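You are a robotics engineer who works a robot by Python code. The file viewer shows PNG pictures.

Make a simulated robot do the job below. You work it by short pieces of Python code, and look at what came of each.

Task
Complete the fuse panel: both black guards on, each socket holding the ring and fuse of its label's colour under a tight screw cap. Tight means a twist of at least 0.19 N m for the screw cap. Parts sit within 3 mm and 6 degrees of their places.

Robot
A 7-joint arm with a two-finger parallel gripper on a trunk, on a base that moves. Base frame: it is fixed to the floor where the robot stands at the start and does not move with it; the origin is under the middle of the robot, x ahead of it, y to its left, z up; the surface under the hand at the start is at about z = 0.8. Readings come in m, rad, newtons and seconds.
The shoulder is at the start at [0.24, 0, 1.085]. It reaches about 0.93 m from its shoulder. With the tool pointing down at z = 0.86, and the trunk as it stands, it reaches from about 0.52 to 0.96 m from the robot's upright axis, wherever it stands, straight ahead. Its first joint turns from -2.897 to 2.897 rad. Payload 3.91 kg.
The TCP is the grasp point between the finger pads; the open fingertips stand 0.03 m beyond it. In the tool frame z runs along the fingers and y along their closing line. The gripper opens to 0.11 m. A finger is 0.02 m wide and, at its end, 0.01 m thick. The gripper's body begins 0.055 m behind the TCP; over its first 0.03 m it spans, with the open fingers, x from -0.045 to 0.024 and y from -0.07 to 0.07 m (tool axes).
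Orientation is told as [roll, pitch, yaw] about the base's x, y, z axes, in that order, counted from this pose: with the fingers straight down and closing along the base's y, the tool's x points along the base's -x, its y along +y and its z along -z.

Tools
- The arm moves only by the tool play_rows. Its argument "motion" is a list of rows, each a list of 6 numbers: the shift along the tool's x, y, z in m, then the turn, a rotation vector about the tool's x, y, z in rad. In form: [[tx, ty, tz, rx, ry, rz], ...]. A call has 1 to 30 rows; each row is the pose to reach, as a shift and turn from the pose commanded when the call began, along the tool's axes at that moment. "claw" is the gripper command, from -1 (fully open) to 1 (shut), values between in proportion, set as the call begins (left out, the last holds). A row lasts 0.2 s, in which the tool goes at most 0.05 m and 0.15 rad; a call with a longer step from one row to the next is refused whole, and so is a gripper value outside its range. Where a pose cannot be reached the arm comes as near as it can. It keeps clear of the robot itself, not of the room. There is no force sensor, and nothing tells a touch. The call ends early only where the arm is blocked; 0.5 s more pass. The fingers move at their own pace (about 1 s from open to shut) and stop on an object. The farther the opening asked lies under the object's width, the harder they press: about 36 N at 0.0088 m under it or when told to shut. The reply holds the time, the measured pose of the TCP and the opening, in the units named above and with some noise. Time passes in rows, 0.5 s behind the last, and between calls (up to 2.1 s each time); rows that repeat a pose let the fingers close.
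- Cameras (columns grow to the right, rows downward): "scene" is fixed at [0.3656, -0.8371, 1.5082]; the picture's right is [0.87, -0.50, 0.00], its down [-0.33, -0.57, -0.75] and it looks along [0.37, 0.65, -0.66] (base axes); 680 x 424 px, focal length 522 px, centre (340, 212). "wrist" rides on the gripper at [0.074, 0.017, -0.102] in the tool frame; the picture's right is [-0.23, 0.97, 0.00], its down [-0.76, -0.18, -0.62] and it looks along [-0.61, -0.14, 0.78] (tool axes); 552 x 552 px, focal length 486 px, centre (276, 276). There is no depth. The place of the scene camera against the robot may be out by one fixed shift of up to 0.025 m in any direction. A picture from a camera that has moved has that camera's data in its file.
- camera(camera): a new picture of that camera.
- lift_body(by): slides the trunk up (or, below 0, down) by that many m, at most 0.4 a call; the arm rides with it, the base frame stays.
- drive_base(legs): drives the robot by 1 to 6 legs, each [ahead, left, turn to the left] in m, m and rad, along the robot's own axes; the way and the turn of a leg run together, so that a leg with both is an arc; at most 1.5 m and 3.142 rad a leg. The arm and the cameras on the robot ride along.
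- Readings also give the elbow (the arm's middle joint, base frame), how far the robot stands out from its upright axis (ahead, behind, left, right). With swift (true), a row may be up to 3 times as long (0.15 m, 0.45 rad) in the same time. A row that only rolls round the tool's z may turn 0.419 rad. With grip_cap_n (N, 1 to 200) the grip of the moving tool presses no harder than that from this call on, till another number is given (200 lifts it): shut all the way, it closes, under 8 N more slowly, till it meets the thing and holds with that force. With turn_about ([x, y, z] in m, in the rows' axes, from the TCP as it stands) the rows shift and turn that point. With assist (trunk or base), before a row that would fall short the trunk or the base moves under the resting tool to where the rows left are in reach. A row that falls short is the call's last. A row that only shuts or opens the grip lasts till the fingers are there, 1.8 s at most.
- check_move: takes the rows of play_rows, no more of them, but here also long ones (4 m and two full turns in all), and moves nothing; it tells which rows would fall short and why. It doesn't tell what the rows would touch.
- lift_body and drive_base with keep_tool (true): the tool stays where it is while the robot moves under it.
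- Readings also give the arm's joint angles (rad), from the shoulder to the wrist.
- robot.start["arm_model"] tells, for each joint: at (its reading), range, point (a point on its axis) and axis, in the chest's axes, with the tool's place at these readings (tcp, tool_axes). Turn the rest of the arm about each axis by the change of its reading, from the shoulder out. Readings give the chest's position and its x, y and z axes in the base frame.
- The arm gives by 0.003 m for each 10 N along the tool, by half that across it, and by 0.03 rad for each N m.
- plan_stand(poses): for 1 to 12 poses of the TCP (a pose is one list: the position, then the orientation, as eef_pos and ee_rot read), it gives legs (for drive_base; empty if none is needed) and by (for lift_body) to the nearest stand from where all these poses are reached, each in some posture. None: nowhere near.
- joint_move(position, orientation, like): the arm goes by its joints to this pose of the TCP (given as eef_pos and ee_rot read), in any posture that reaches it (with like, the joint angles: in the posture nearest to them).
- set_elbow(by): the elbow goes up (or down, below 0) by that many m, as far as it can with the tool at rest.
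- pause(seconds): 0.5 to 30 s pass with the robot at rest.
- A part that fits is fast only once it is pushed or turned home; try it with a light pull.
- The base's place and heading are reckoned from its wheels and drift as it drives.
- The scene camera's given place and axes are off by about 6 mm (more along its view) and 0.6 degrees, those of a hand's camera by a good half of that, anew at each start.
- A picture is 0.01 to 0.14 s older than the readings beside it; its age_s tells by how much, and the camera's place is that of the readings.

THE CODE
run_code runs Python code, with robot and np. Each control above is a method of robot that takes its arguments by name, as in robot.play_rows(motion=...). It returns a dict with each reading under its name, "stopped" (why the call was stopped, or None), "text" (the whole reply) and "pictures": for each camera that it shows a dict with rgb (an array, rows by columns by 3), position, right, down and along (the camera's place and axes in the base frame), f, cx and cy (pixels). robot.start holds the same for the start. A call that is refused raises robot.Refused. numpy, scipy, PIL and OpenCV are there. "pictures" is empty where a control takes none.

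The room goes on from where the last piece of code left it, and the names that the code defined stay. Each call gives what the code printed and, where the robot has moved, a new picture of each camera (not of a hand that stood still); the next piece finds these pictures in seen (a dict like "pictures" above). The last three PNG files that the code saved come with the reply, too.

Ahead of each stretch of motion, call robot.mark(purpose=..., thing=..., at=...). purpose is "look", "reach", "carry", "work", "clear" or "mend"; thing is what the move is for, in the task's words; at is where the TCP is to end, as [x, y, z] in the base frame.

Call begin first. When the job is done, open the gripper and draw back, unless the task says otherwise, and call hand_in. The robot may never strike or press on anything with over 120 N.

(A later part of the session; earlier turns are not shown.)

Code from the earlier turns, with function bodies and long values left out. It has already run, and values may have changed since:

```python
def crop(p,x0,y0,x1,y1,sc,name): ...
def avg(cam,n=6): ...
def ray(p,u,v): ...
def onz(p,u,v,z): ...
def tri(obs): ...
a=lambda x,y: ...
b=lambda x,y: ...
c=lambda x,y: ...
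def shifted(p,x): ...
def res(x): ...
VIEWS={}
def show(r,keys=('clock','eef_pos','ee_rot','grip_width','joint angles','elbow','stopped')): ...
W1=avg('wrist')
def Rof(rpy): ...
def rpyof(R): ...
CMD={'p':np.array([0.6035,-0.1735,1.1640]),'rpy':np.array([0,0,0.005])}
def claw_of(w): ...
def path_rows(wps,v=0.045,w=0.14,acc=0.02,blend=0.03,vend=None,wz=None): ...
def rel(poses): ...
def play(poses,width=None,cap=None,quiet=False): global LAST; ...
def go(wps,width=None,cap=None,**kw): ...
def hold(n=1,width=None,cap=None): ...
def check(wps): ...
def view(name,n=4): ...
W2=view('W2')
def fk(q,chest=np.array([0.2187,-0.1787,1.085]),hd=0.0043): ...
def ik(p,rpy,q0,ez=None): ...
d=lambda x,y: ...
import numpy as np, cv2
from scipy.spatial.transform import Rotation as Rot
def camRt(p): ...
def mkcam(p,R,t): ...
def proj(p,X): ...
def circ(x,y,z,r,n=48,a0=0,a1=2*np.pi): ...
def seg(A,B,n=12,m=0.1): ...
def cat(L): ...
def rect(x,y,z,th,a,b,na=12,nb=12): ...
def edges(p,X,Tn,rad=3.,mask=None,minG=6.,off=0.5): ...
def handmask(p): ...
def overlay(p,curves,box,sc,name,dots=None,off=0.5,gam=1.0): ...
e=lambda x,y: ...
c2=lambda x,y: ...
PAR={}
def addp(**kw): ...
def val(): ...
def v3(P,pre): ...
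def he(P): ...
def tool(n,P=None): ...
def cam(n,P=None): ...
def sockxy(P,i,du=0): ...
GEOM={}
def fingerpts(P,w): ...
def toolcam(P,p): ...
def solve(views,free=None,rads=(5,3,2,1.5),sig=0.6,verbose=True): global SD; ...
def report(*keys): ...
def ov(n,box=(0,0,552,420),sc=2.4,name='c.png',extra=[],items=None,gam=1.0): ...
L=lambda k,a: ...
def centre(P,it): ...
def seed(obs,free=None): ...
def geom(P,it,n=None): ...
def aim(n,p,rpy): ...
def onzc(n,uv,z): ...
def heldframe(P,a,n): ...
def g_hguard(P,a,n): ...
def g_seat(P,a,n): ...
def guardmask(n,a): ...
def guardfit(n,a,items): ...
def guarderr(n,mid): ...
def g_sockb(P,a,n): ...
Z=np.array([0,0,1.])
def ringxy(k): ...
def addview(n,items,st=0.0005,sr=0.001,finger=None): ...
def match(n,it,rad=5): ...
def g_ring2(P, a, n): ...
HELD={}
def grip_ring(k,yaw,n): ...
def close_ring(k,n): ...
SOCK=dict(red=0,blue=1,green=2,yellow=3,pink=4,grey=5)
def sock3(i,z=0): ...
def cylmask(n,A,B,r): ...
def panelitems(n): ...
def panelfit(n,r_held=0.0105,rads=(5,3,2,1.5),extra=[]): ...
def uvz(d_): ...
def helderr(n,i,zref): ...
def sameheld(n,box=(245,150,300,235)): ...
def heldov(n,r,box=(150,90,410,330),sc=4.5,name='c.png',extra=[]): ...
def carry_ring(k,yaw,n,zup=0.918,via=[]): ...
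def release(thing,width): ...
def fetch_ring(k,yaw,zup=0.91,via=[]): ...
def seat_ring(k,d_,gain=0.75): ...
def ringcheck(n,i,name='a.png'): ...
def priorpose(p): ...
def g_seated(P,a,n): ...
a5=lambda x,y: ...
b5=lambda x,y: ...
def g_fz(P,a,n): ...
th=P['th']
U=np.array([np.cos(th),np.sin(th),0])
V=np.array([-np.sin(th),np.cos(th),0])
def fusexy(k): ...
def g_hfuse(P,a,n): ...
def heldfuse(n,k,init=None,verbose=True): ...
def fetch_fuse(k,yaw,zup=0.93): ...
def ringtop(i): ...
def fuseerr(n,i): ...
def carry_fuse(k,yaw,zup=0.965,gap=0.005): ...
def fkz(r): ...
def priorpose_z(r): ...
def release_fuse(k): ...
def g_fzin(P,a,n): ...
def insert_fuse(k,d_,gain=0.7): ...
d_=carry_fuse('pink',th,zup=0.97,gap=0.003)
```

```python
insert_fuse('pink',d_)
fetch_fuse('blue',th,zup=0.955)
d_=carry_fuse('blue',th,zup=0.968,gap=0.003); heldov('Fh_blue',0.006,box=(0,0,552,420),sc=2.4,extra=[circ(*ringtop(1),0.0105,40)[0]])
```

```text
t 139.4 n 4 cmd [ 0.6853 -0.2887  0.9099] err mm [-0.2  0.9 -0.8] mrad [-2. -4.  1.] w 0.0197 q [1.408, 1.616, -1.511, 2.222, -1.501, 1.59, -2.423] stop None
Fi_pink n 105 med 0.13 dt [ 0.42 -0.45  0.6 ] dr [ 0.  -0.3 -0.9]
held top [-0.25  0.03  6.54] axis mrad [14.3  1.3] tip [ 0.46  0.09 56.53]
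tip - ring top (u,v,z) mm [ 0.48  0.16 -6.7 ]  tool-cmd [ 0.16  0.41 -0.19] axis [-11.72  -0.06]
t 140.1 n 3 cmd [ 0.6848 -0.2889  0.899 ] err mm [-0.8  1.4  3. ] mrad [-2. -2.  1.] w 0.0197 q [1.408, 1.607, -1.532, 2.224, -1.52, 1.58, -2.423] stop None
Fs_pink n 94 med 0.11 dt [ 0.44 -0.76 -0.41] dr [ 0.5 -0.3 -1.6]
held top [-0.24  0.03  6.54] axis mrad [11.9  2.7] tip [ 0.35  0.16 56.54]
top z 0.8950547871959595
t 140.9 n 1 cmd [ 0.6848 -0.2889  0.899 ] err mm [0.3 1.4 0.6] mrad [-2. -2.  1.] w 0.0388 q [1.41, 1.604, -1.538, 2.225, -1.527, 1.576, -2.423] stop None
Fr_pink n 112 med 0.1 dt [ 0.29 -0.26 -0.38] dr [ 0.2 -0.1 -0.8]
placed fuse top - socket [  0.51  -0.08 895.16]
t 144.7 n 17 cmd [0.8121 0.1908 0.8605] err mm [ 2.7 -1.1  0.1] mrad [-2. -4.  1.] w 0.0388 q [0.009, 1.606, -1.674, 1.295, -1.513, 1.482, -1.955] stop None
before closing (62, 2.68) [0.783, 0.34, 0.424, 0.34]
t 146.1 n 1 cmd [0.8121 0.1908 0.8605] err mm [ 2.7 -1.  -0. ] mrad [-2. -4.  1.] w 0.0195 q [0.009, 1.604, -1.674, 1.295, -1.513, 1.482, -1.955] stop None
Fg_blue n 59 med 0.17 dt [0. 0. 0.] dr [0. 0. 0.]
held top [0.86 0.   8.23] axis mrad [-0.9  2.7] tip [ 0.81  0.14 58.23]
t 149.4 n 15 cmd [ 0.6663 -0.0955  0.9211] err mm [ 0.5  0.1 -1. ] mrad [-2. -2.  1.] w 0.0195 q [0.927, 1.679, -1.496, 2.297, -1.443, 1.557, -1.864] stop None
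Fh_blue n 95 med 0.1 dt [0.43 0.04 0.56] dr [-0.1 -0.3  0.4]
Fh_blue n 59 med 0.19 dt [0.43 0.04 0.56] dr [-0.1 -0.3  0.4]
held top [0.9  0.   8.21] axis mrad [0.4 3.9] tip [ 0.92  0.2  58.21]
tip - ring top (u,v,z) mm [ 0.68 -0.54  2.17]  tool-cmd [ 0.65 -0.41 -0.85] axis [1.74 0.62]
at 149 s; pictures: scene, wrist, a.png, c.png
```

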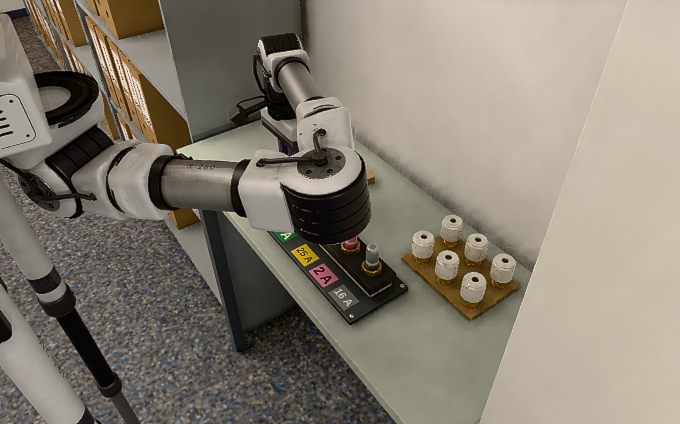

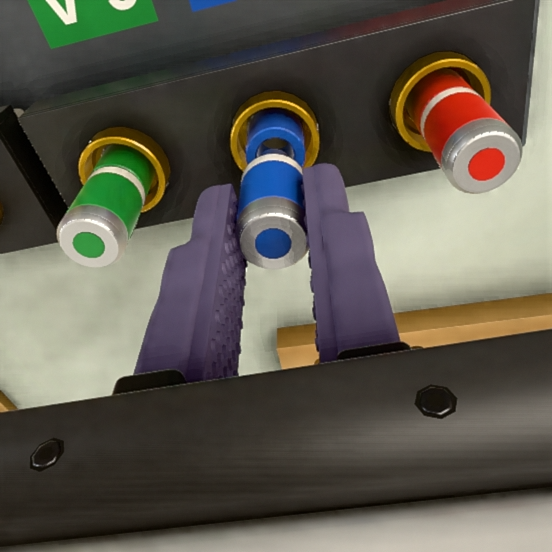

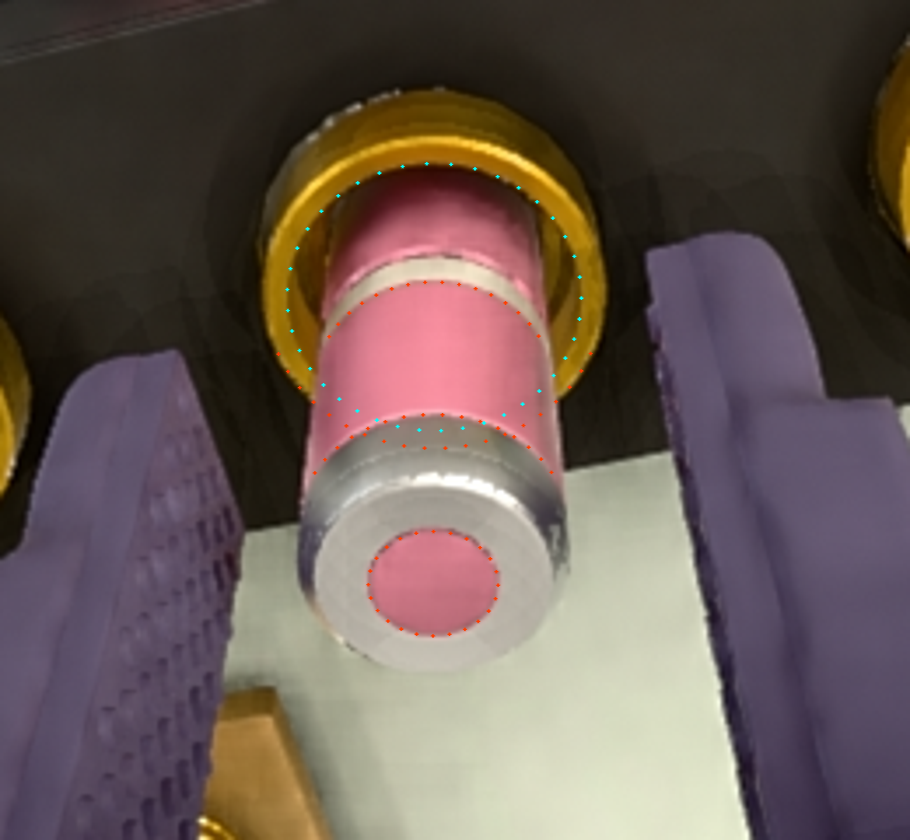

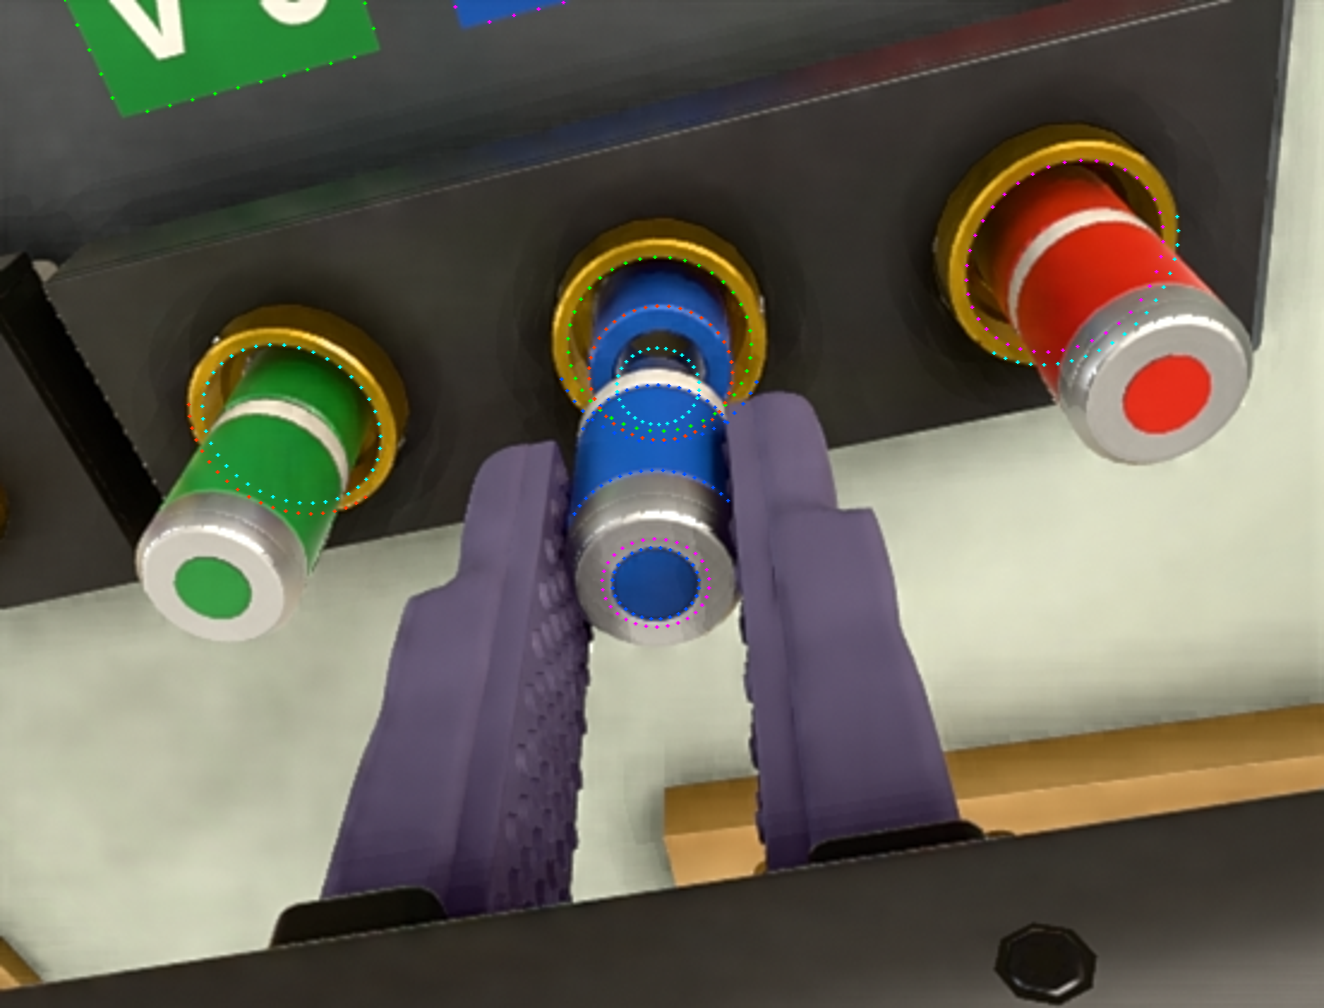

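```python
insert_fuse('blue',d_)
def capxy(i): P=val(); return np.array([P['cx%d'%i],P['cy%d'%i],0])
for i in range(6): print(i,uvz(capxy(i)))
def capcurves(i,zs=((0.8628,0.0055),(0.8628,0.017),(0.857,0.0188),(0.822,0.0188),(0.805,0.0132))):
    return [circ(*capxy(i)[:2],z,r,60)[0] for z,r in zs]
overlay(cam('Fh_yellow'),capcurves(0),(30,280,170,420),7,'b.png')
overlay(cam('W2'),capcurves(1),(290,200,410,310),8,'c.png')
```

```text
t 150.5 n 4 cmd [ 0.6658 -0.0952  0.9116] err mm [ 0.9 -0.1 -1. ] mrad [-2. -4.  1.] w 0.0195 q [0.925, 1.669, -1.518, 2.302, -1.466, 1.545, -1.861] stop None
Fi_blue n 104 med 0.1 dt [ 0.26 -0.43  0.38] dr [-0.   0.  -0.9]
held top [ 0.84 -0.04  8.25] axis mrad [1.5 4.4] tip [ 0.92  0.18 58.25]
tip - ring top (u,v,z) mm [ 0.11 -0.11 -7.26]  tool-cmd [ 0.5  -0.43 -0.71] axis [1.67 2.65]
t 151.3 n 3 cmd [ 0.6655 -0.0952  0.9007] err mm [ 0.3 -0.7  2. ] mrad [-2. -4.  1.] w 0.0195 q [0.927, 1.66, -1.541, 2.306, -1.489, 1.534, -1.859] stop None
Fs_blue n 93 med 0.08 dt [ 0.14 -0.07  0.5 ] dr [ 0.  -0.2 -0. ]
held top [ 0.83 -0.02  8.25] axis mrad [1.7 4.2] tip [ 0.91  0.19 58.25]
top z 0.8944937328857163
t 152.1 n 1 cmd [ 0.6655 -0.0952  0.9007] err mm [ 0.8  0.6 -1. ] mrad [-2. -4.  1.] w 0.0387 q [0.925, 1.658, -1.548, 2.306, -1.496, 1.531, -1.859] stop None
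Fr_blue n 115 med 0.09 dt [-0.34 -0.32  0.59] dr [ 0.1  0.3 -1.2]
placed fuse top - socket [ -0.12  -0.65 894.7 ]
0 [ 759.6  -423.81    0.  ]
1 [ 759.53 -483.87    0.  ]
2 [ 759.62 -543.76    0.  ]
3 [ 829.57 -423.77    0.  ]
4 [ 829.51 -483.78    0.  ]
5 [ 829.57 -543.79    0.  ]
at 152 s; pictures: scene, wrist, a.png, b.png, c.png
```

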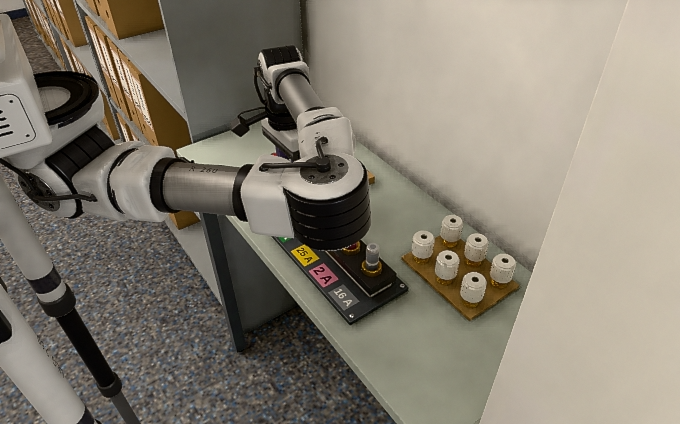

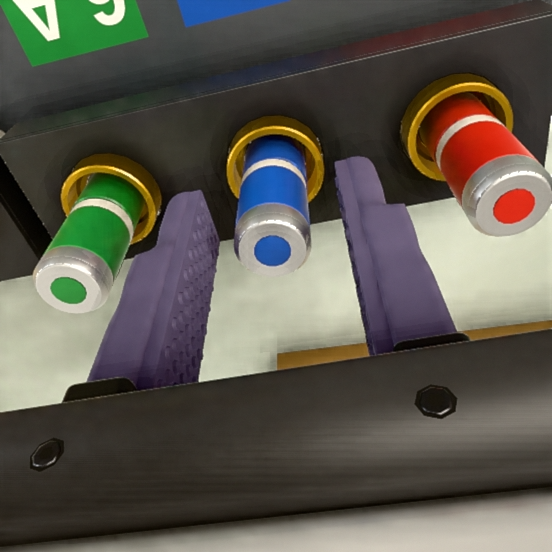

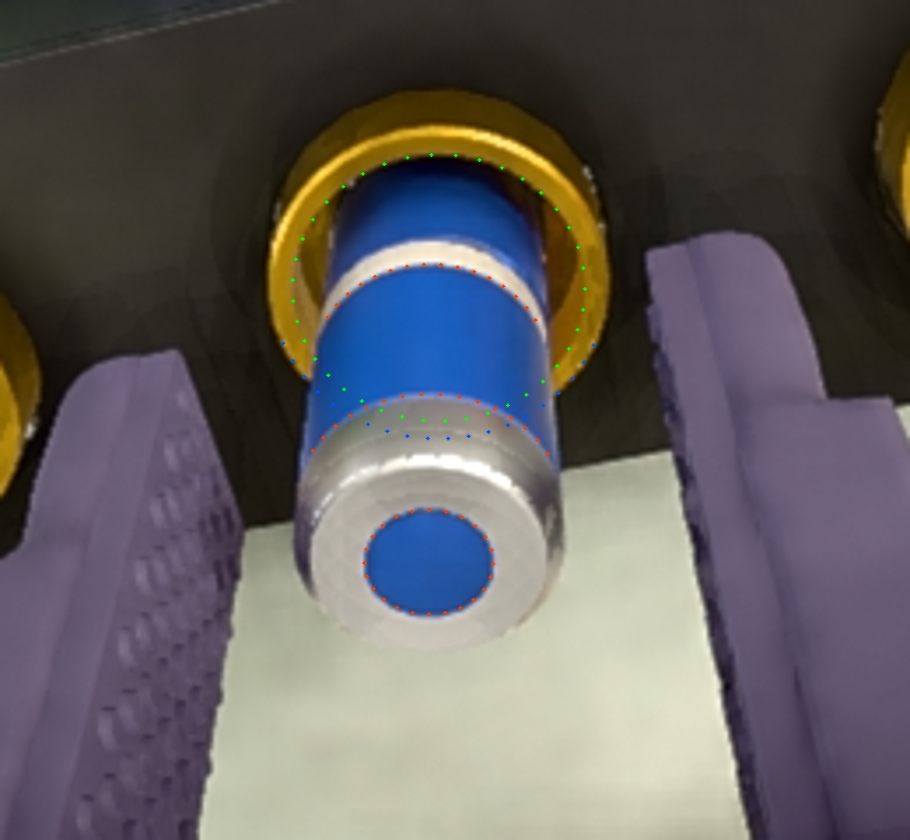

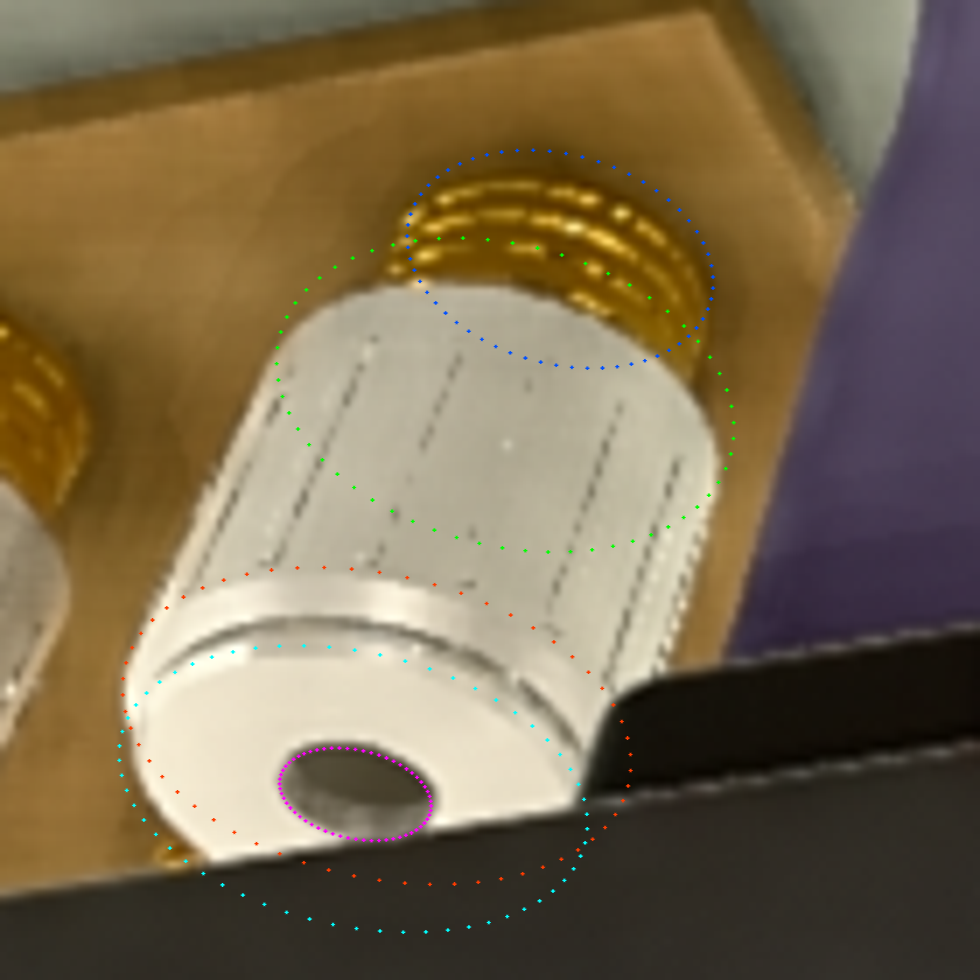

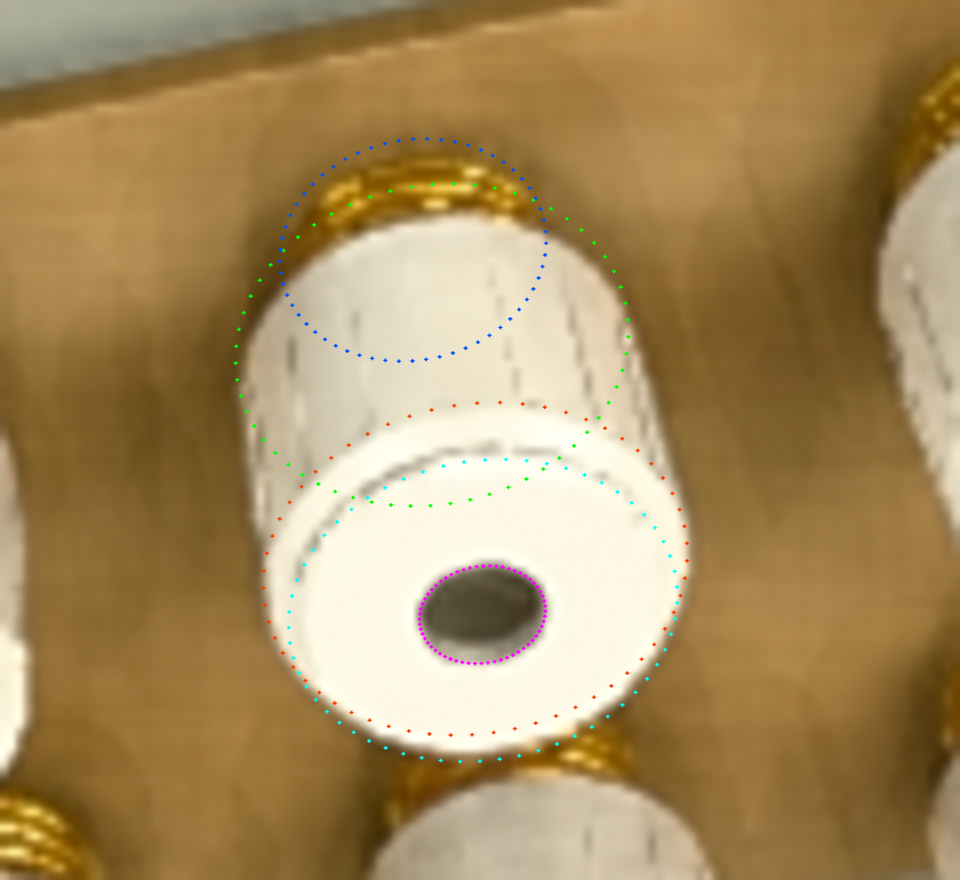

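```python
def rel(poses):
    Rc=Rof(CMD['rpy']); out=[]
    for q in poses:
        if np.abs(q[3:5]).max()<1e-9 and np.abs(CMD['rpy'][:2]).max()<1e-9: rv=np.array([0,0,-(q[5]-CMD['rpy'][2])])
        else: rv=Rot.from_matrix(Rc.T@Rof(q[3:])).as_rotvec()
        out.append([float(x) for x in np.r_[Rc.T@(q[:3]-CMD['p']),rv]])
    return out
print(CMD)
yc=th-0.4; gp=capxy(2)+0.8715*Z-0.0004*U
rr=robot.check_move(motion=rel([np.r_[CMD['p'][:2],0.95,CMD['rpy']],np.r_[gp[:2],0.94,0,0,yc],np.r_[gp,0,0,yc]])); print(rr['text'])
assert 'every row' in rr['text']
robot.mark(purpose='reach',thing='screw cap',at=gp.tolist())
go([(np.r_[CMD['p'][:2],0.955],CMD['rpy']),(np.r_[gp[:2],0.94],[0,0,yc]),(gp,[0,0,yc])],width=0.053,v=0.045,w=0.148,acc=0.013,blend=[0.018,0.028],vend=0.003)
n='Ca_2'; view(n); addview(n,['cap:2'])
ov(n,box=(150,100,400,360),sc=4.5,extra=capcurves(2,((0.8628,0.0163),(0.857,0.0186),(0.827,0.0186),(0.808,0.013))))
```

```text
{'p': array([ 0.6655, -0.0952,  0.9007]), 'rpy': array([0.    , 0.    , 0.0992])}
every row is in reach
t 155.4 n 15 cmd [ 0.8093 -0.4659  0.8715] err mm [-0.1  1.  -2.3] mrad [-1.  3. -1.] w 0.0527 q [1.299, 1.567, -1.592, 1.527, -1.574, 1.552, -2.604] stop None
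at 155 s; pictures: scene, wrist, c.png
```

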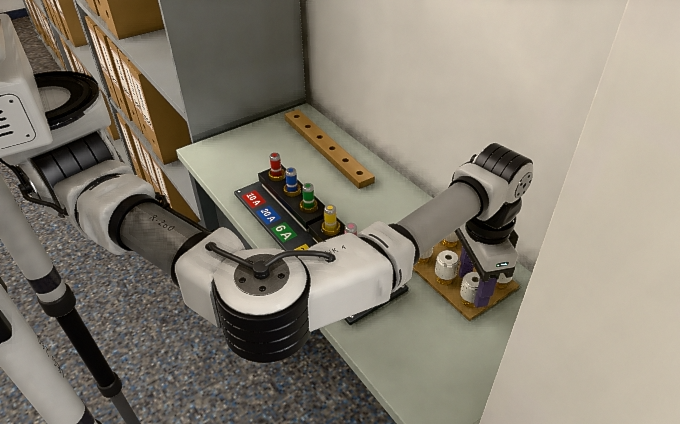

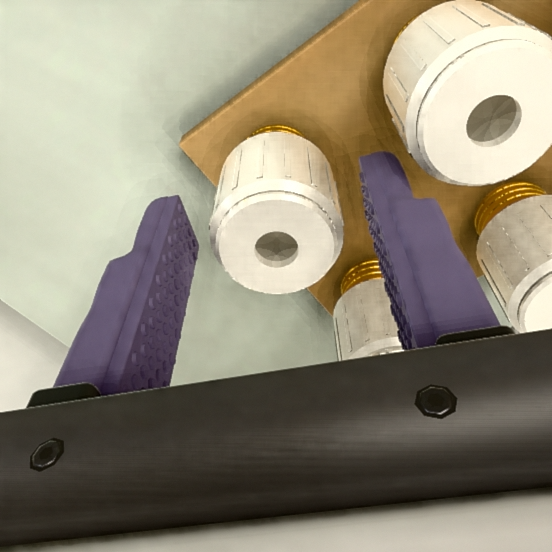

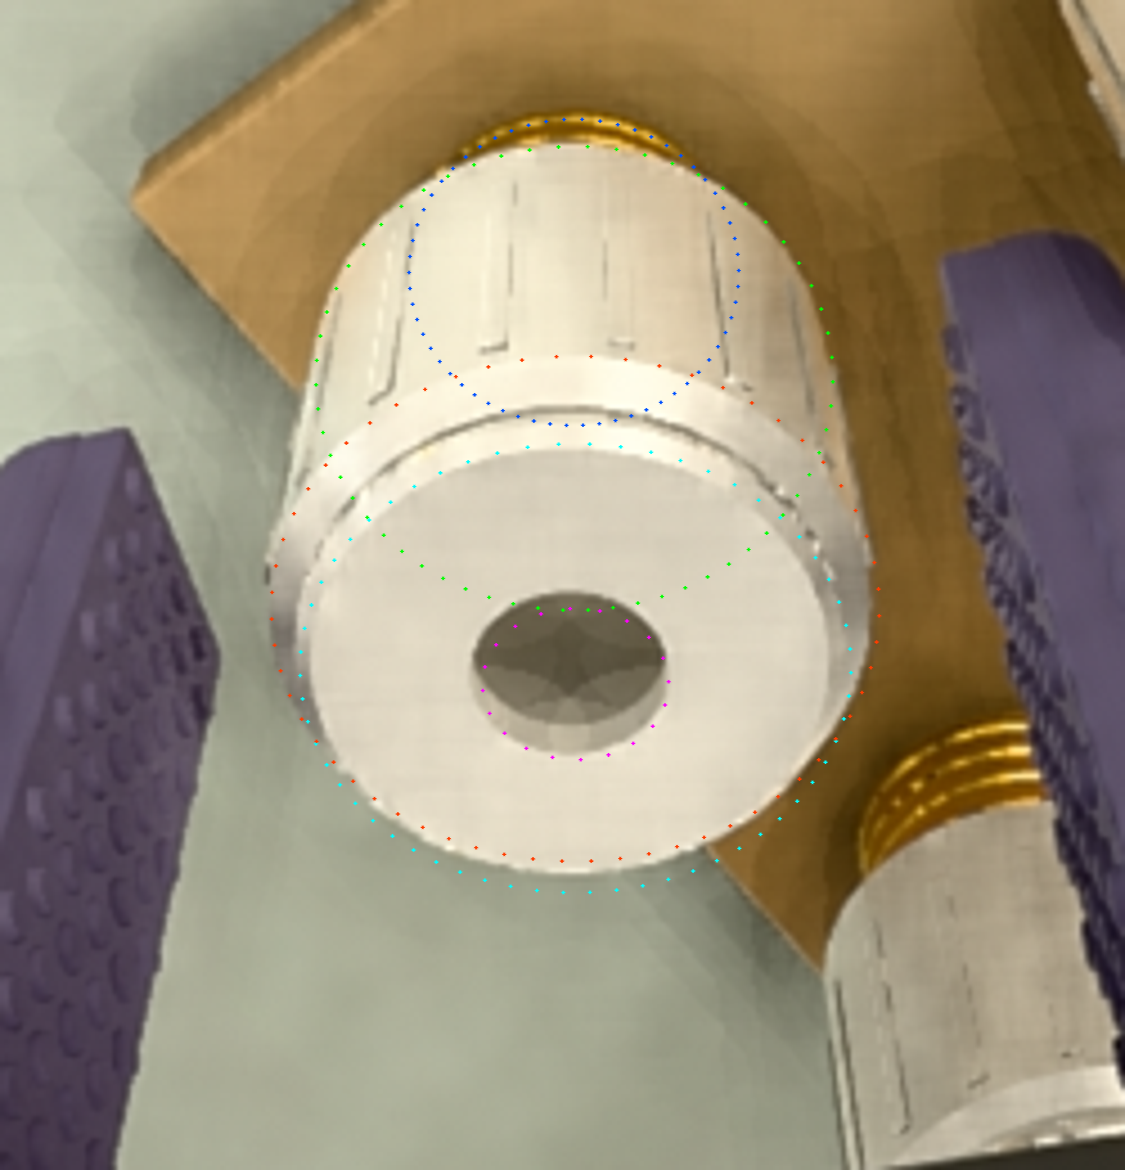

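```python
def capshape(P,b):
    """in the cap frame: origin top centre, z up; b = bearing to the camera"""
    return cat([circ(0,0,0,P['Rwin'],18,b-1.4,b+1.4),circ(0,0,-P['ctk'],P['Rwin'],12,b+np.pi-1.1,b+np.pi+1.1),circ(0,0,0,P['Rtop'],20,b+np.pi-0.8,b+np.pi+0.8),
                circ(0,0,-P['cbb'],P['Rcb'],30,b-1.25,b+1.25)])
def g_cap2(P,a,n):
    c=VIEWS[n]['position']; x,y=P['cx'+a],P['cy'+a]; X,Tn=capshape(P,np.arctan2(c[1]-y,c[0]-x)); return X+[x,y,P['zcap']],Tn
GEOM['cap2']=g_cap2
addp(ctk=(0.003,0.002),Rtop=(0.0157,0.002),cbb=(0.0358,0.004),Rcb=(0.0183,0.002)); PAR['Rwin'][0]=0.006; PAR['zcap'][0]=0.862
W2['items']=[i.replace('cap:','cap2:') for i in W2['items']]; W1['items']=[i.replace('cap:','cap2:') for i in W1['items']]
VIEWS['Ca_2']['items']=['cap2:2','cap2:1']; VIEWS['Rg_yellowa']['items']+=['cap2:5']
VIEWS['Fh_yellow']['items']=[i for i in VIEWS['Fh_yellow']['items'] if not i.startswith('hf')]+['cap2:0']
VIEWS['Fh_grey']['items']=[i for i in VIEWS['Fh_grey']['items'] if not i.startswith('hf')]+['cap2:2']
CV=['W1','W2','Ca_2','Rg_yellowa','Fh_yellow','Fh_grey']
solve(CV,free=lambda k:k[:2] in('cx','cy') or k in('ctk','Rtop','cbb','Rcb','Rwin','zcap') or k.startswith(('Ca_2','Rg_yellowa')),rads=(3.5,2.5,1.5,1.3))
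report('ctk','Rtop','cbb','Rcb','Rwin','zcap')
for i in range(6): print(i,uvz(capxy(i)))
t,R=tool('Ca_2'); print(R.T@(capxy(2)+val()['zcap']*Z-t))
ov('Ca_2',box=(180,0,552,310),sc=3.5); ov('Rg_yellowa',box=(380,0,552,250),sc=4,name='a.png')
```

```text
W1 n 1098 med 0.15 dt [-0.24  0.38  0.07] dr [1.5 0.8 0.9]
W2 n 757 med 0.16 dt [-0.12 -0.1   0.3 ] dr [-0.2  0.1  0.1]
Ca_2 n 146 med 0.12 dt [0.25 0.29 1.2 ] dr [-0.6  0.4  0.5]
Rg_yellowa n 97 med 0.19 dt [-0.09  0.1   0.17] dr [ 0.2  0.6 -0.4]
Fh_yellow n 177 med 0.13 dt [ 0.4  -0.3   0.31] dr [-0.8 -0.6  1.5]
Fh_grey n 105 med 0.11 dt [ 0.02 -0.09 -0.12] dr [ 0.1 -0.1 -0. ]
ctk=3.00±0.14  Rtop=15.73±0.07  cbb=35.97±0.11  Rcb=18.46±0.05  Rwin=5.92±0.04  zcap=862.78±0.10
0 [ 759.72 -423.82    0.  ]
1 [ 759.87 -483.81    0.  ]
2 [ 759.79 -543.85    0.  ]
3 [ 829.9  -423.83    0.  ]
4 [ 829.94 -483.96    0.  ]
5 [ 829.66 -543.78    0.  ]
[-0.0008  0.0005  0.0073]
at 155 s; pictures: c.png, a.png
```

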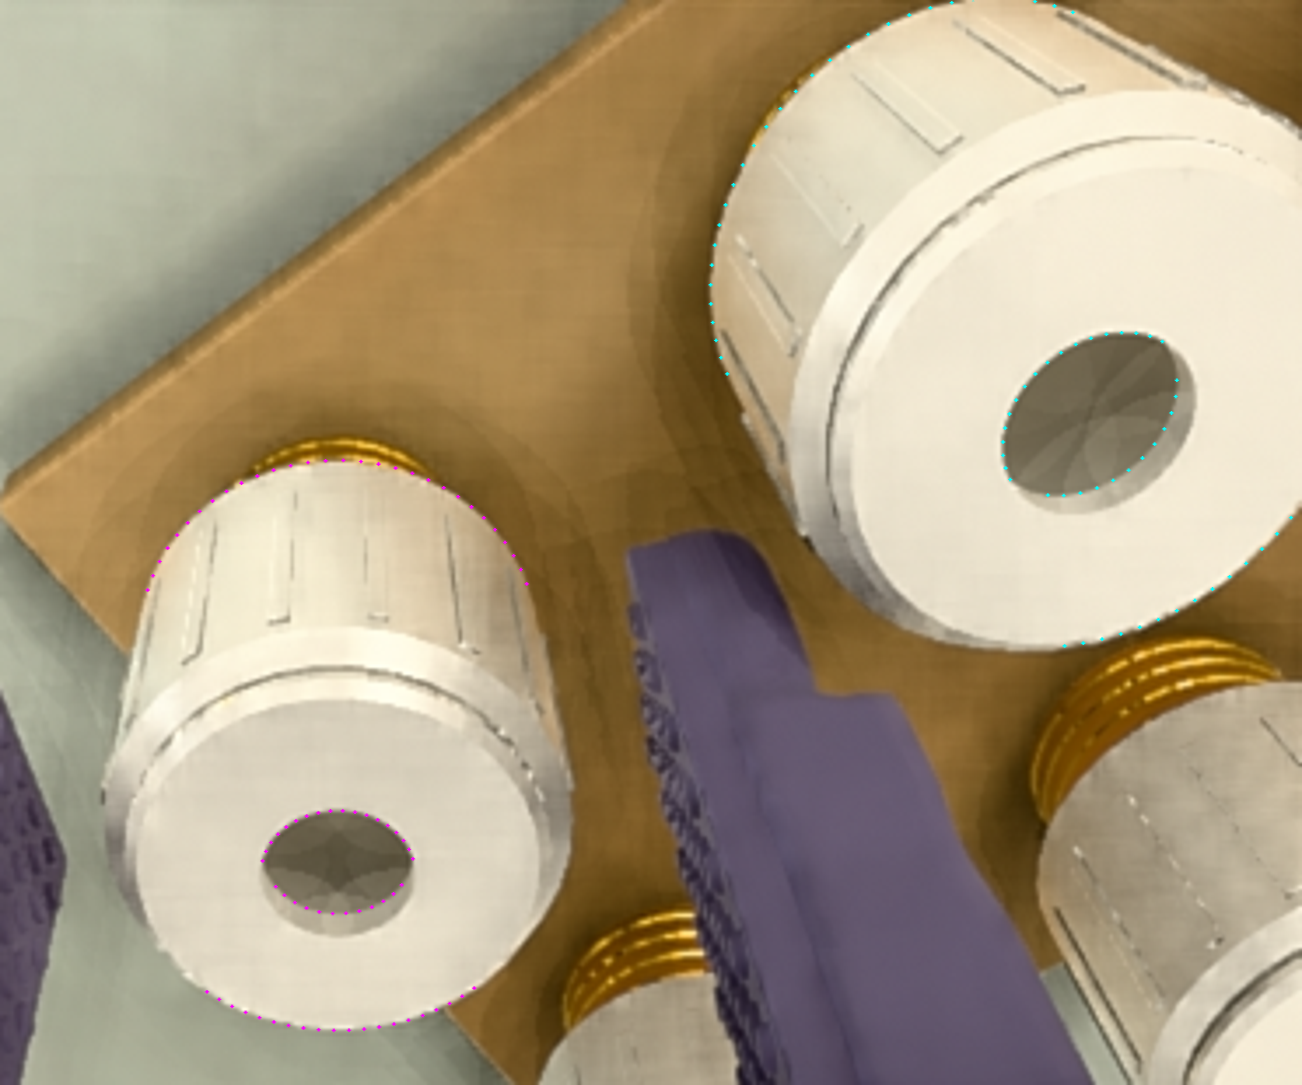

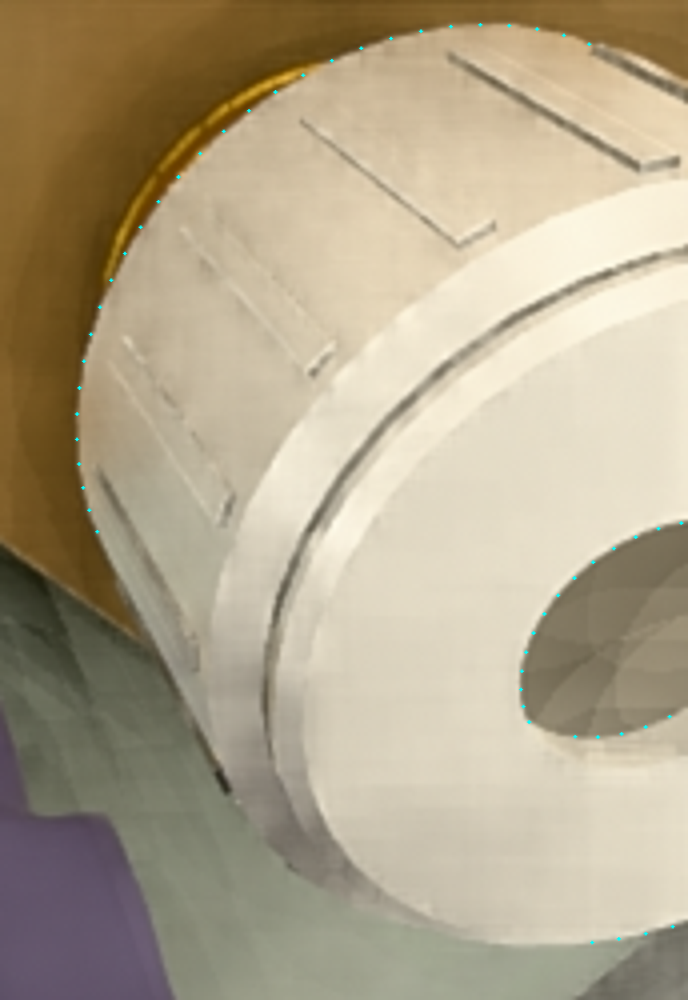

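```python
CL=0.055
def g_hcap(P,a,n):
    t,R=tool(n,P); top=v3(P,'C'+a+'t'); Rg=Rot.from_rotvec([P['C'+a+'r0'],P['C'+a+'r1'],0]).as_matrix()
    X,Tn=capshape(P,np.arctan2(0.017,0.074)); X=X*[1,1,-1]
    return (X@Rg.T+top)@R.T+t,Tn@Rg.T@R.T
GEOM['hcap']=g_hcap
def heldcap(n,k,init=None,verbose=False,sz=0.0003):
    k=str(k)
    if init is not None:
        top,ax=init
        addp(**{'C%st0'%k:(top[0],.002),'C%st1'%k:(top[1],.001),'C%st2'%k:(top[2],sz),'C%sr0'%k:(-ax[1],.02),'C%sr1'%k:(ax[0],.02)})
    old=VIEWS[n]['items']; VIEWS[n]['items']=['hcap:'+k]
    solve([n],free=lambda q:q.startswith('C'+k),rads=(4,2.5,1.5),verbose=verbose); VIEWS[n]['items']=old+['hcap:'+k]
    P=val(); top=v3(P,'C'+k+'t'); ax=Rot.from_rotvec([P['C'+k+'r0'],P['C'+k+'r1'],0]).as_matrix()[:,2]
    HELD.update(top=top,bot=top+ax*CL,ax=ax,view=n); print('held top',(top*1e3).round(2),'axis mrad',(ax[:2]*1e3).round(1),'foot',(HELD['bot']*1e3).round(2))
def close_cap(k,G=22):
    ta,Ra=tool('Ca_%d'%k); top=Ra.T@(capxy(k)+val()['zcap']*Z-ta); top[1]=0
    hold(1,width=0.0,cap=G)
    n='Cg_%d'%k; view(n); addview(n,[]); heldcap(n,k,(top,Ra.T@-Z))
def caperr(n,i,zref):
    t,R=tool(n); d_=t+R@HELD['bot']-sock3(i,zref); print('foot - ref (u,v,z) mm',uvz(d_),'top z',round((t+R@HELD['top'])[2],4),' tool-cmd',uvz(t-VIEWS[n]['cmd'][0]),'axis',uvz(R@HELD['ax'])[:2],'yaw lag mrad',round(((rpyof(R)[2]-VIEWS[n]['cmd'][1][2]+np.pi)%(2*np.pi)-np.pi)*1e3,1)); return d_
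def startyaw(i,q7=-2.88):
    q_,c_,_=ik(sock3(i,0.92),[0,0,th],np.array([1.1,1.65,-1.52,2.25,-1.47,1.55,-2.1]),ez=1.11); return th+(q_[6]-q7)
print([round(startyaw(i),2) for i in range(6)])
def fuse_top(i):
    k=[k for k in SOCK if SOCK[k]==i][0]; P=val(); return np.array([P['fx_in'+k],P['fy_in'+k],0.8947])
def carry_cap(k,i,yaw,zup=0.985):
    c_=0.5*(fuse_top(i)+sock3(i,0.8947)); tp=c_+0.003*Z-Rof([0,0,yaw])@HELD['bot']
    robot.mark(purpose='carry',thing='screw cap',at=tp.tolist())
    p0=CMD['p'].copy(); o0=CMD['rpy'].copy()
    go([(np.r_[p0[:2],0.915],o0),(np.r_[p0[:2],zup],o0),(np.r_[tp[:2],zup],[0,0,yaw]),(tp,[0,0,yaw])],v=0.045,w=0.148,acc=0.011,blend=[0.001,0.04,0.014],vend=0.003)
    n='Ch_%d'%k; view(n); panelfit(n,r_held=0.0187); heldcap(n,k); print('fuse - socket',uvz(fuse_top(i)-sock3(i))[:2]); return caperr(n,i,0.8947)
close_cap(2)
d_=carry_cap(2,5,startyaw(5)); ov('Ch_2')
```

```text
[np.float64(1.27), np.float64(1.12), np.float64(0.96), np.float64(0.74), np.float64(0.56), np.float64(0.37)]
t 156.6 n 1 cmd [ 0.8093 -0.4659  0.8715] err mm [-0.1  1.  -2.3] mrad [-3.  3. -1.] w 0.0361 q [1.299, 1.567, -1.592, 1.529, -1.574, 1.552, -2.604] stop None
held top [-0.85 -0.16  7.5 ] axis mrad [-2.4  5.9] foot [-0.98  0.17 62.5 ]
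t 159.4 n 12 cmd [ 0.6895 -0.3487  0.9602] err mm [ 1.   1.1 -1.1] mrad [ 1. -4. -1.] w 0.0361 q [1.492, 1.646, -1.388, 2.112, -1.414, 1.688, -2.878] stop None
Ch_2 n 57 med 0.12 dt [0.02 0.04 0.16] dr [ 0.3  0.  -0.9]
held top [-1.12 -0.23  7.91] axis mrad [4.  7.7] foot [-0.9   0.19 62.9 ]
fuse - socket [0.38 0.09]
foot - ref (u,v,z) mm [1.02 1.01 1.21] top z 0.9509  tool-cmd [ 0.84  1.1  -1.39] axis [-4.84  3.96] yaw lag mrad 0.7
at 159 s; pictures: scene, wrist, c.png
```

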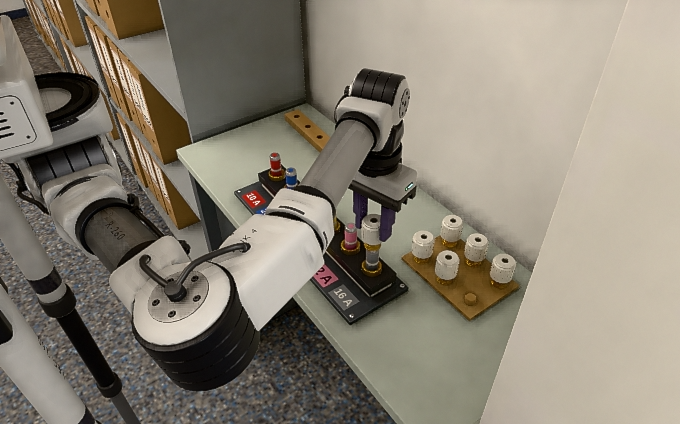

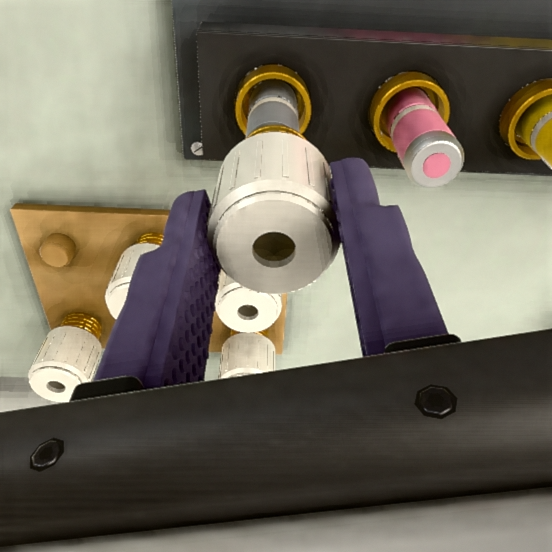

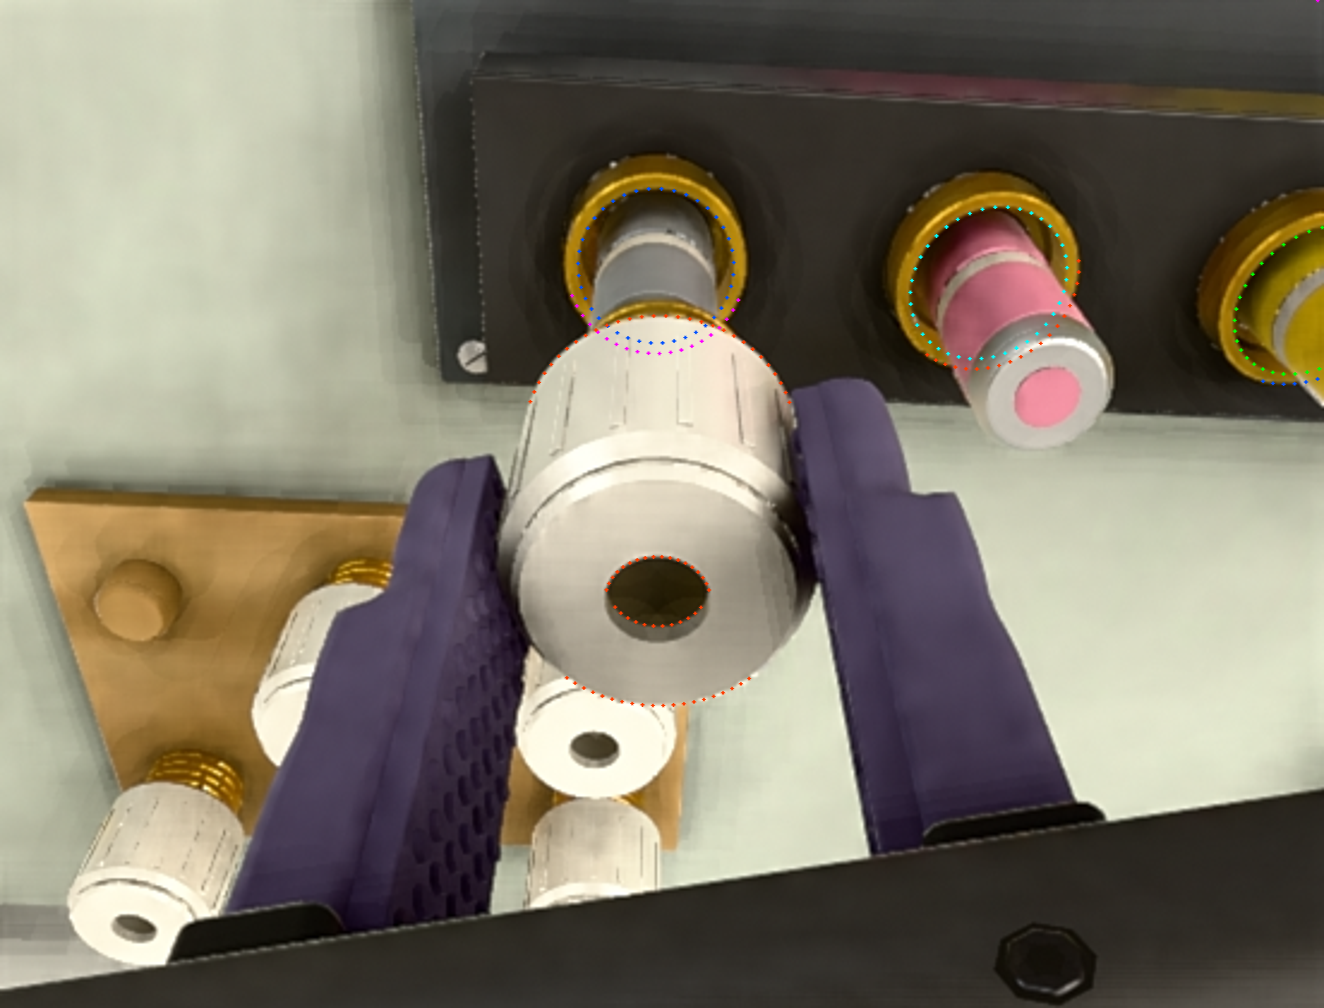

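```python
p0=CMD['p']-0.0007*U-0.0008*V; o_=CMD['rpy'].copy(); z0=CMD['p'][2]; z1=val()['zc']+0.003+HELD['bot'][2]
robot.mark(purpose='carry',thing='screw cap',at=[p0[0],p0[1],z1])
play([np.r_[p0[:2],z,o_] for z in np.interp([0.02,0.09,0.2,0.42,0.68,0.9,1],[0,1],[z0,z1])])
n='Ci_2'; view(n); panelfit(n,r_held=0.0187); heldcap(n,2); d_=caperr(n,5,val()['zc']); ov(n)
S2=avg('scene',4); crop(S2,320,200,420,300,9,'b.png')
```

```text
t 161.2 n 7 cmd [ 0.6889 -0.3496  0.9172] err mm [ 0.9  1.1 -1.8] mrad [ 1. -4. -1.] w 0.0361 q [1.504, 1.593, -1.478, 2.131, -1.503, 1.635, -2.882] stop None
Ci_2 n 40 med 0.08 dt [-0.09 -0.63 -0.06] dr [-0.1  0.3 -0.2]
held top [-0.78 -0.15  7.33] axis mrad [-1.2  4.6] foot [-0.84  0.1  62.32]
foot - ref (u,v,z) mm [ 0.18 -1.49  1.58] top z 0.9079  tool-cmd [ 0.67 -0.68 -2.  ] axis [1.96 5.53] yaw lag mrad -0.2
at 161 s; pictures: scene, wrist, c.png, b.png
```

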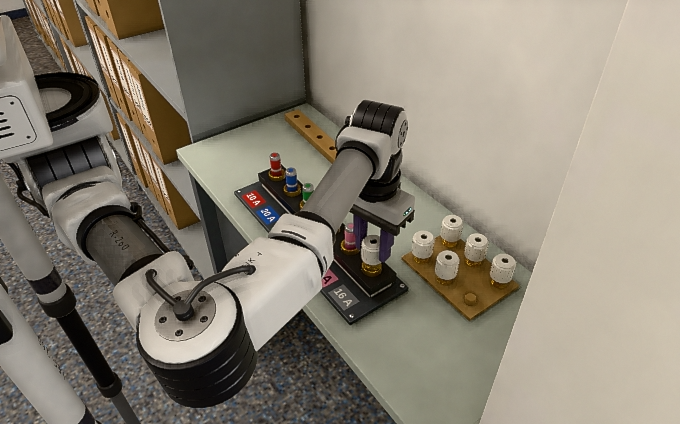

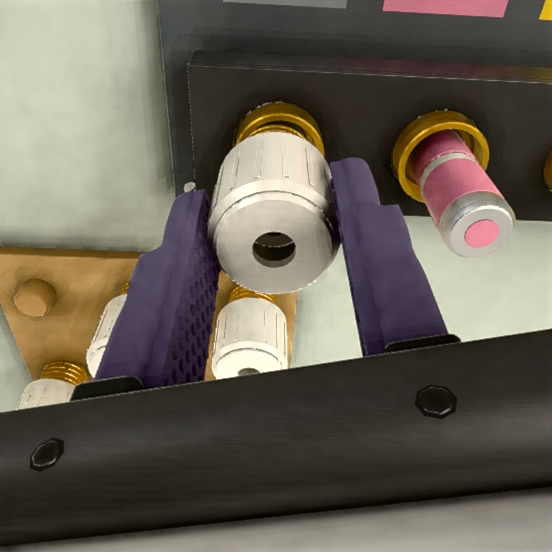

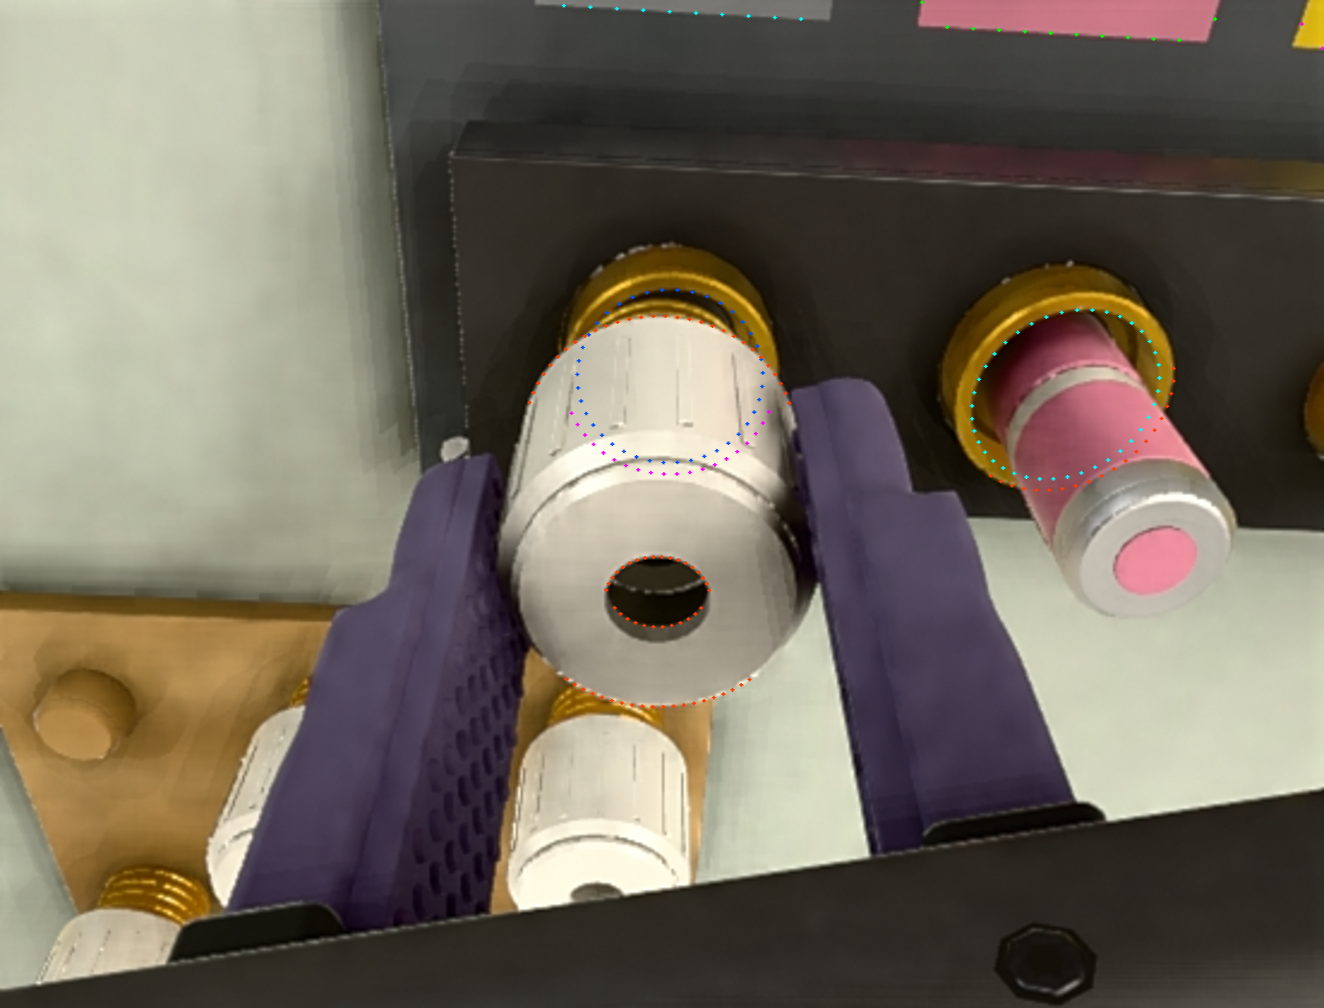

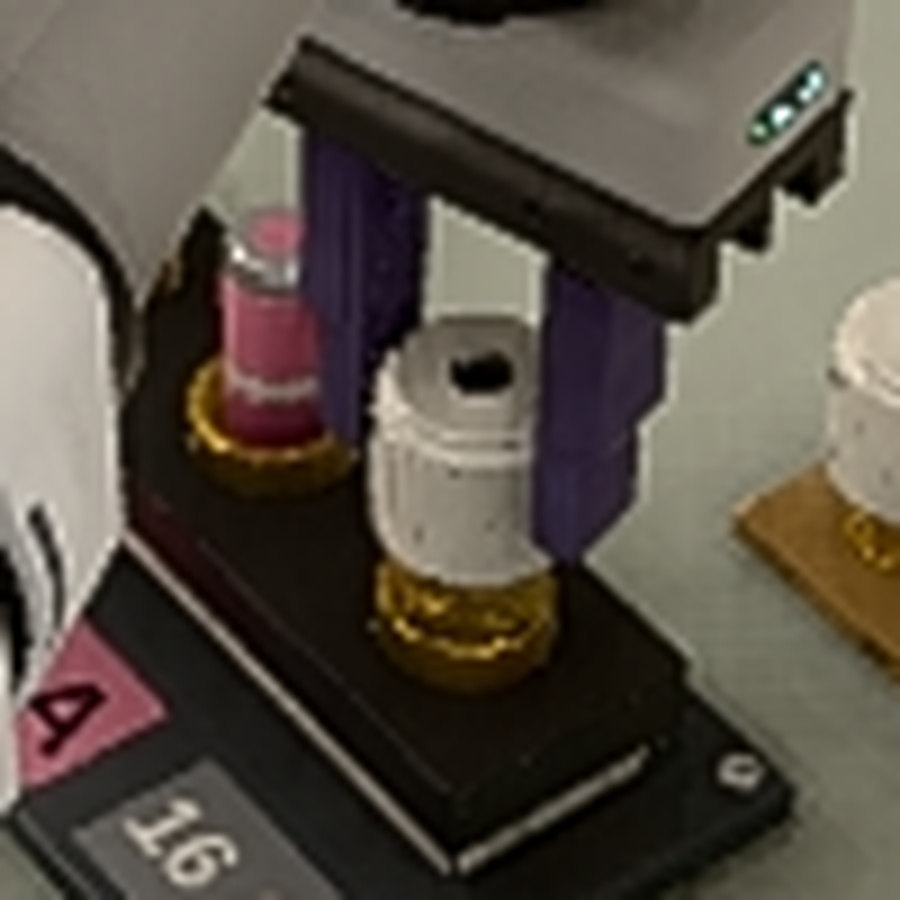

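```python
p0=CMD['p']-0.0001*U+0.0012*V
robot.mark(purpose='carry',thing='screw cap',at=[p0[0],p0[1],0.909])
play([np.r_[p0[:2],z,o_] for z in (0.9168,0.915,0.912,0.909)])
n='Cs_2'; view(n); panelfit(n,r_held=0.0187); heldcap(n,2); d_=caperr(n,5,val()['zc']); ov(n,box=(150,80,420,320),sc=4.5)
```

```text
t 162.2 n 4 cmd [ 0.6887 -0.3484  0.909 ] err mm [-0.3  0.6  5. ] mrad [-0. -4. -1.] w 0.0359 q [1.501, 1.592, -1.485, 2.135, -1.51, 1.632, -2.876] stop None
Cs_2 n 49 med 0.12 dt [ 0.01 -0.07 -0.06] dr [ 0.1  0.1 -0.2]
held top [-0.9  -0.1   7.44] axis mrad [0.6 1.7] foot [-0.86 -0.01 62.44]
foot - ref (u,v,z) mm [ 0.23  0.03 -0.58] top z 0.9057  tool-cmd [ 0.82 -0.05  4.16] axis [ 0.33 -1.21] yaw lag mrad 0.2
at 162 s; pictures: scene, wrist, c.png
```

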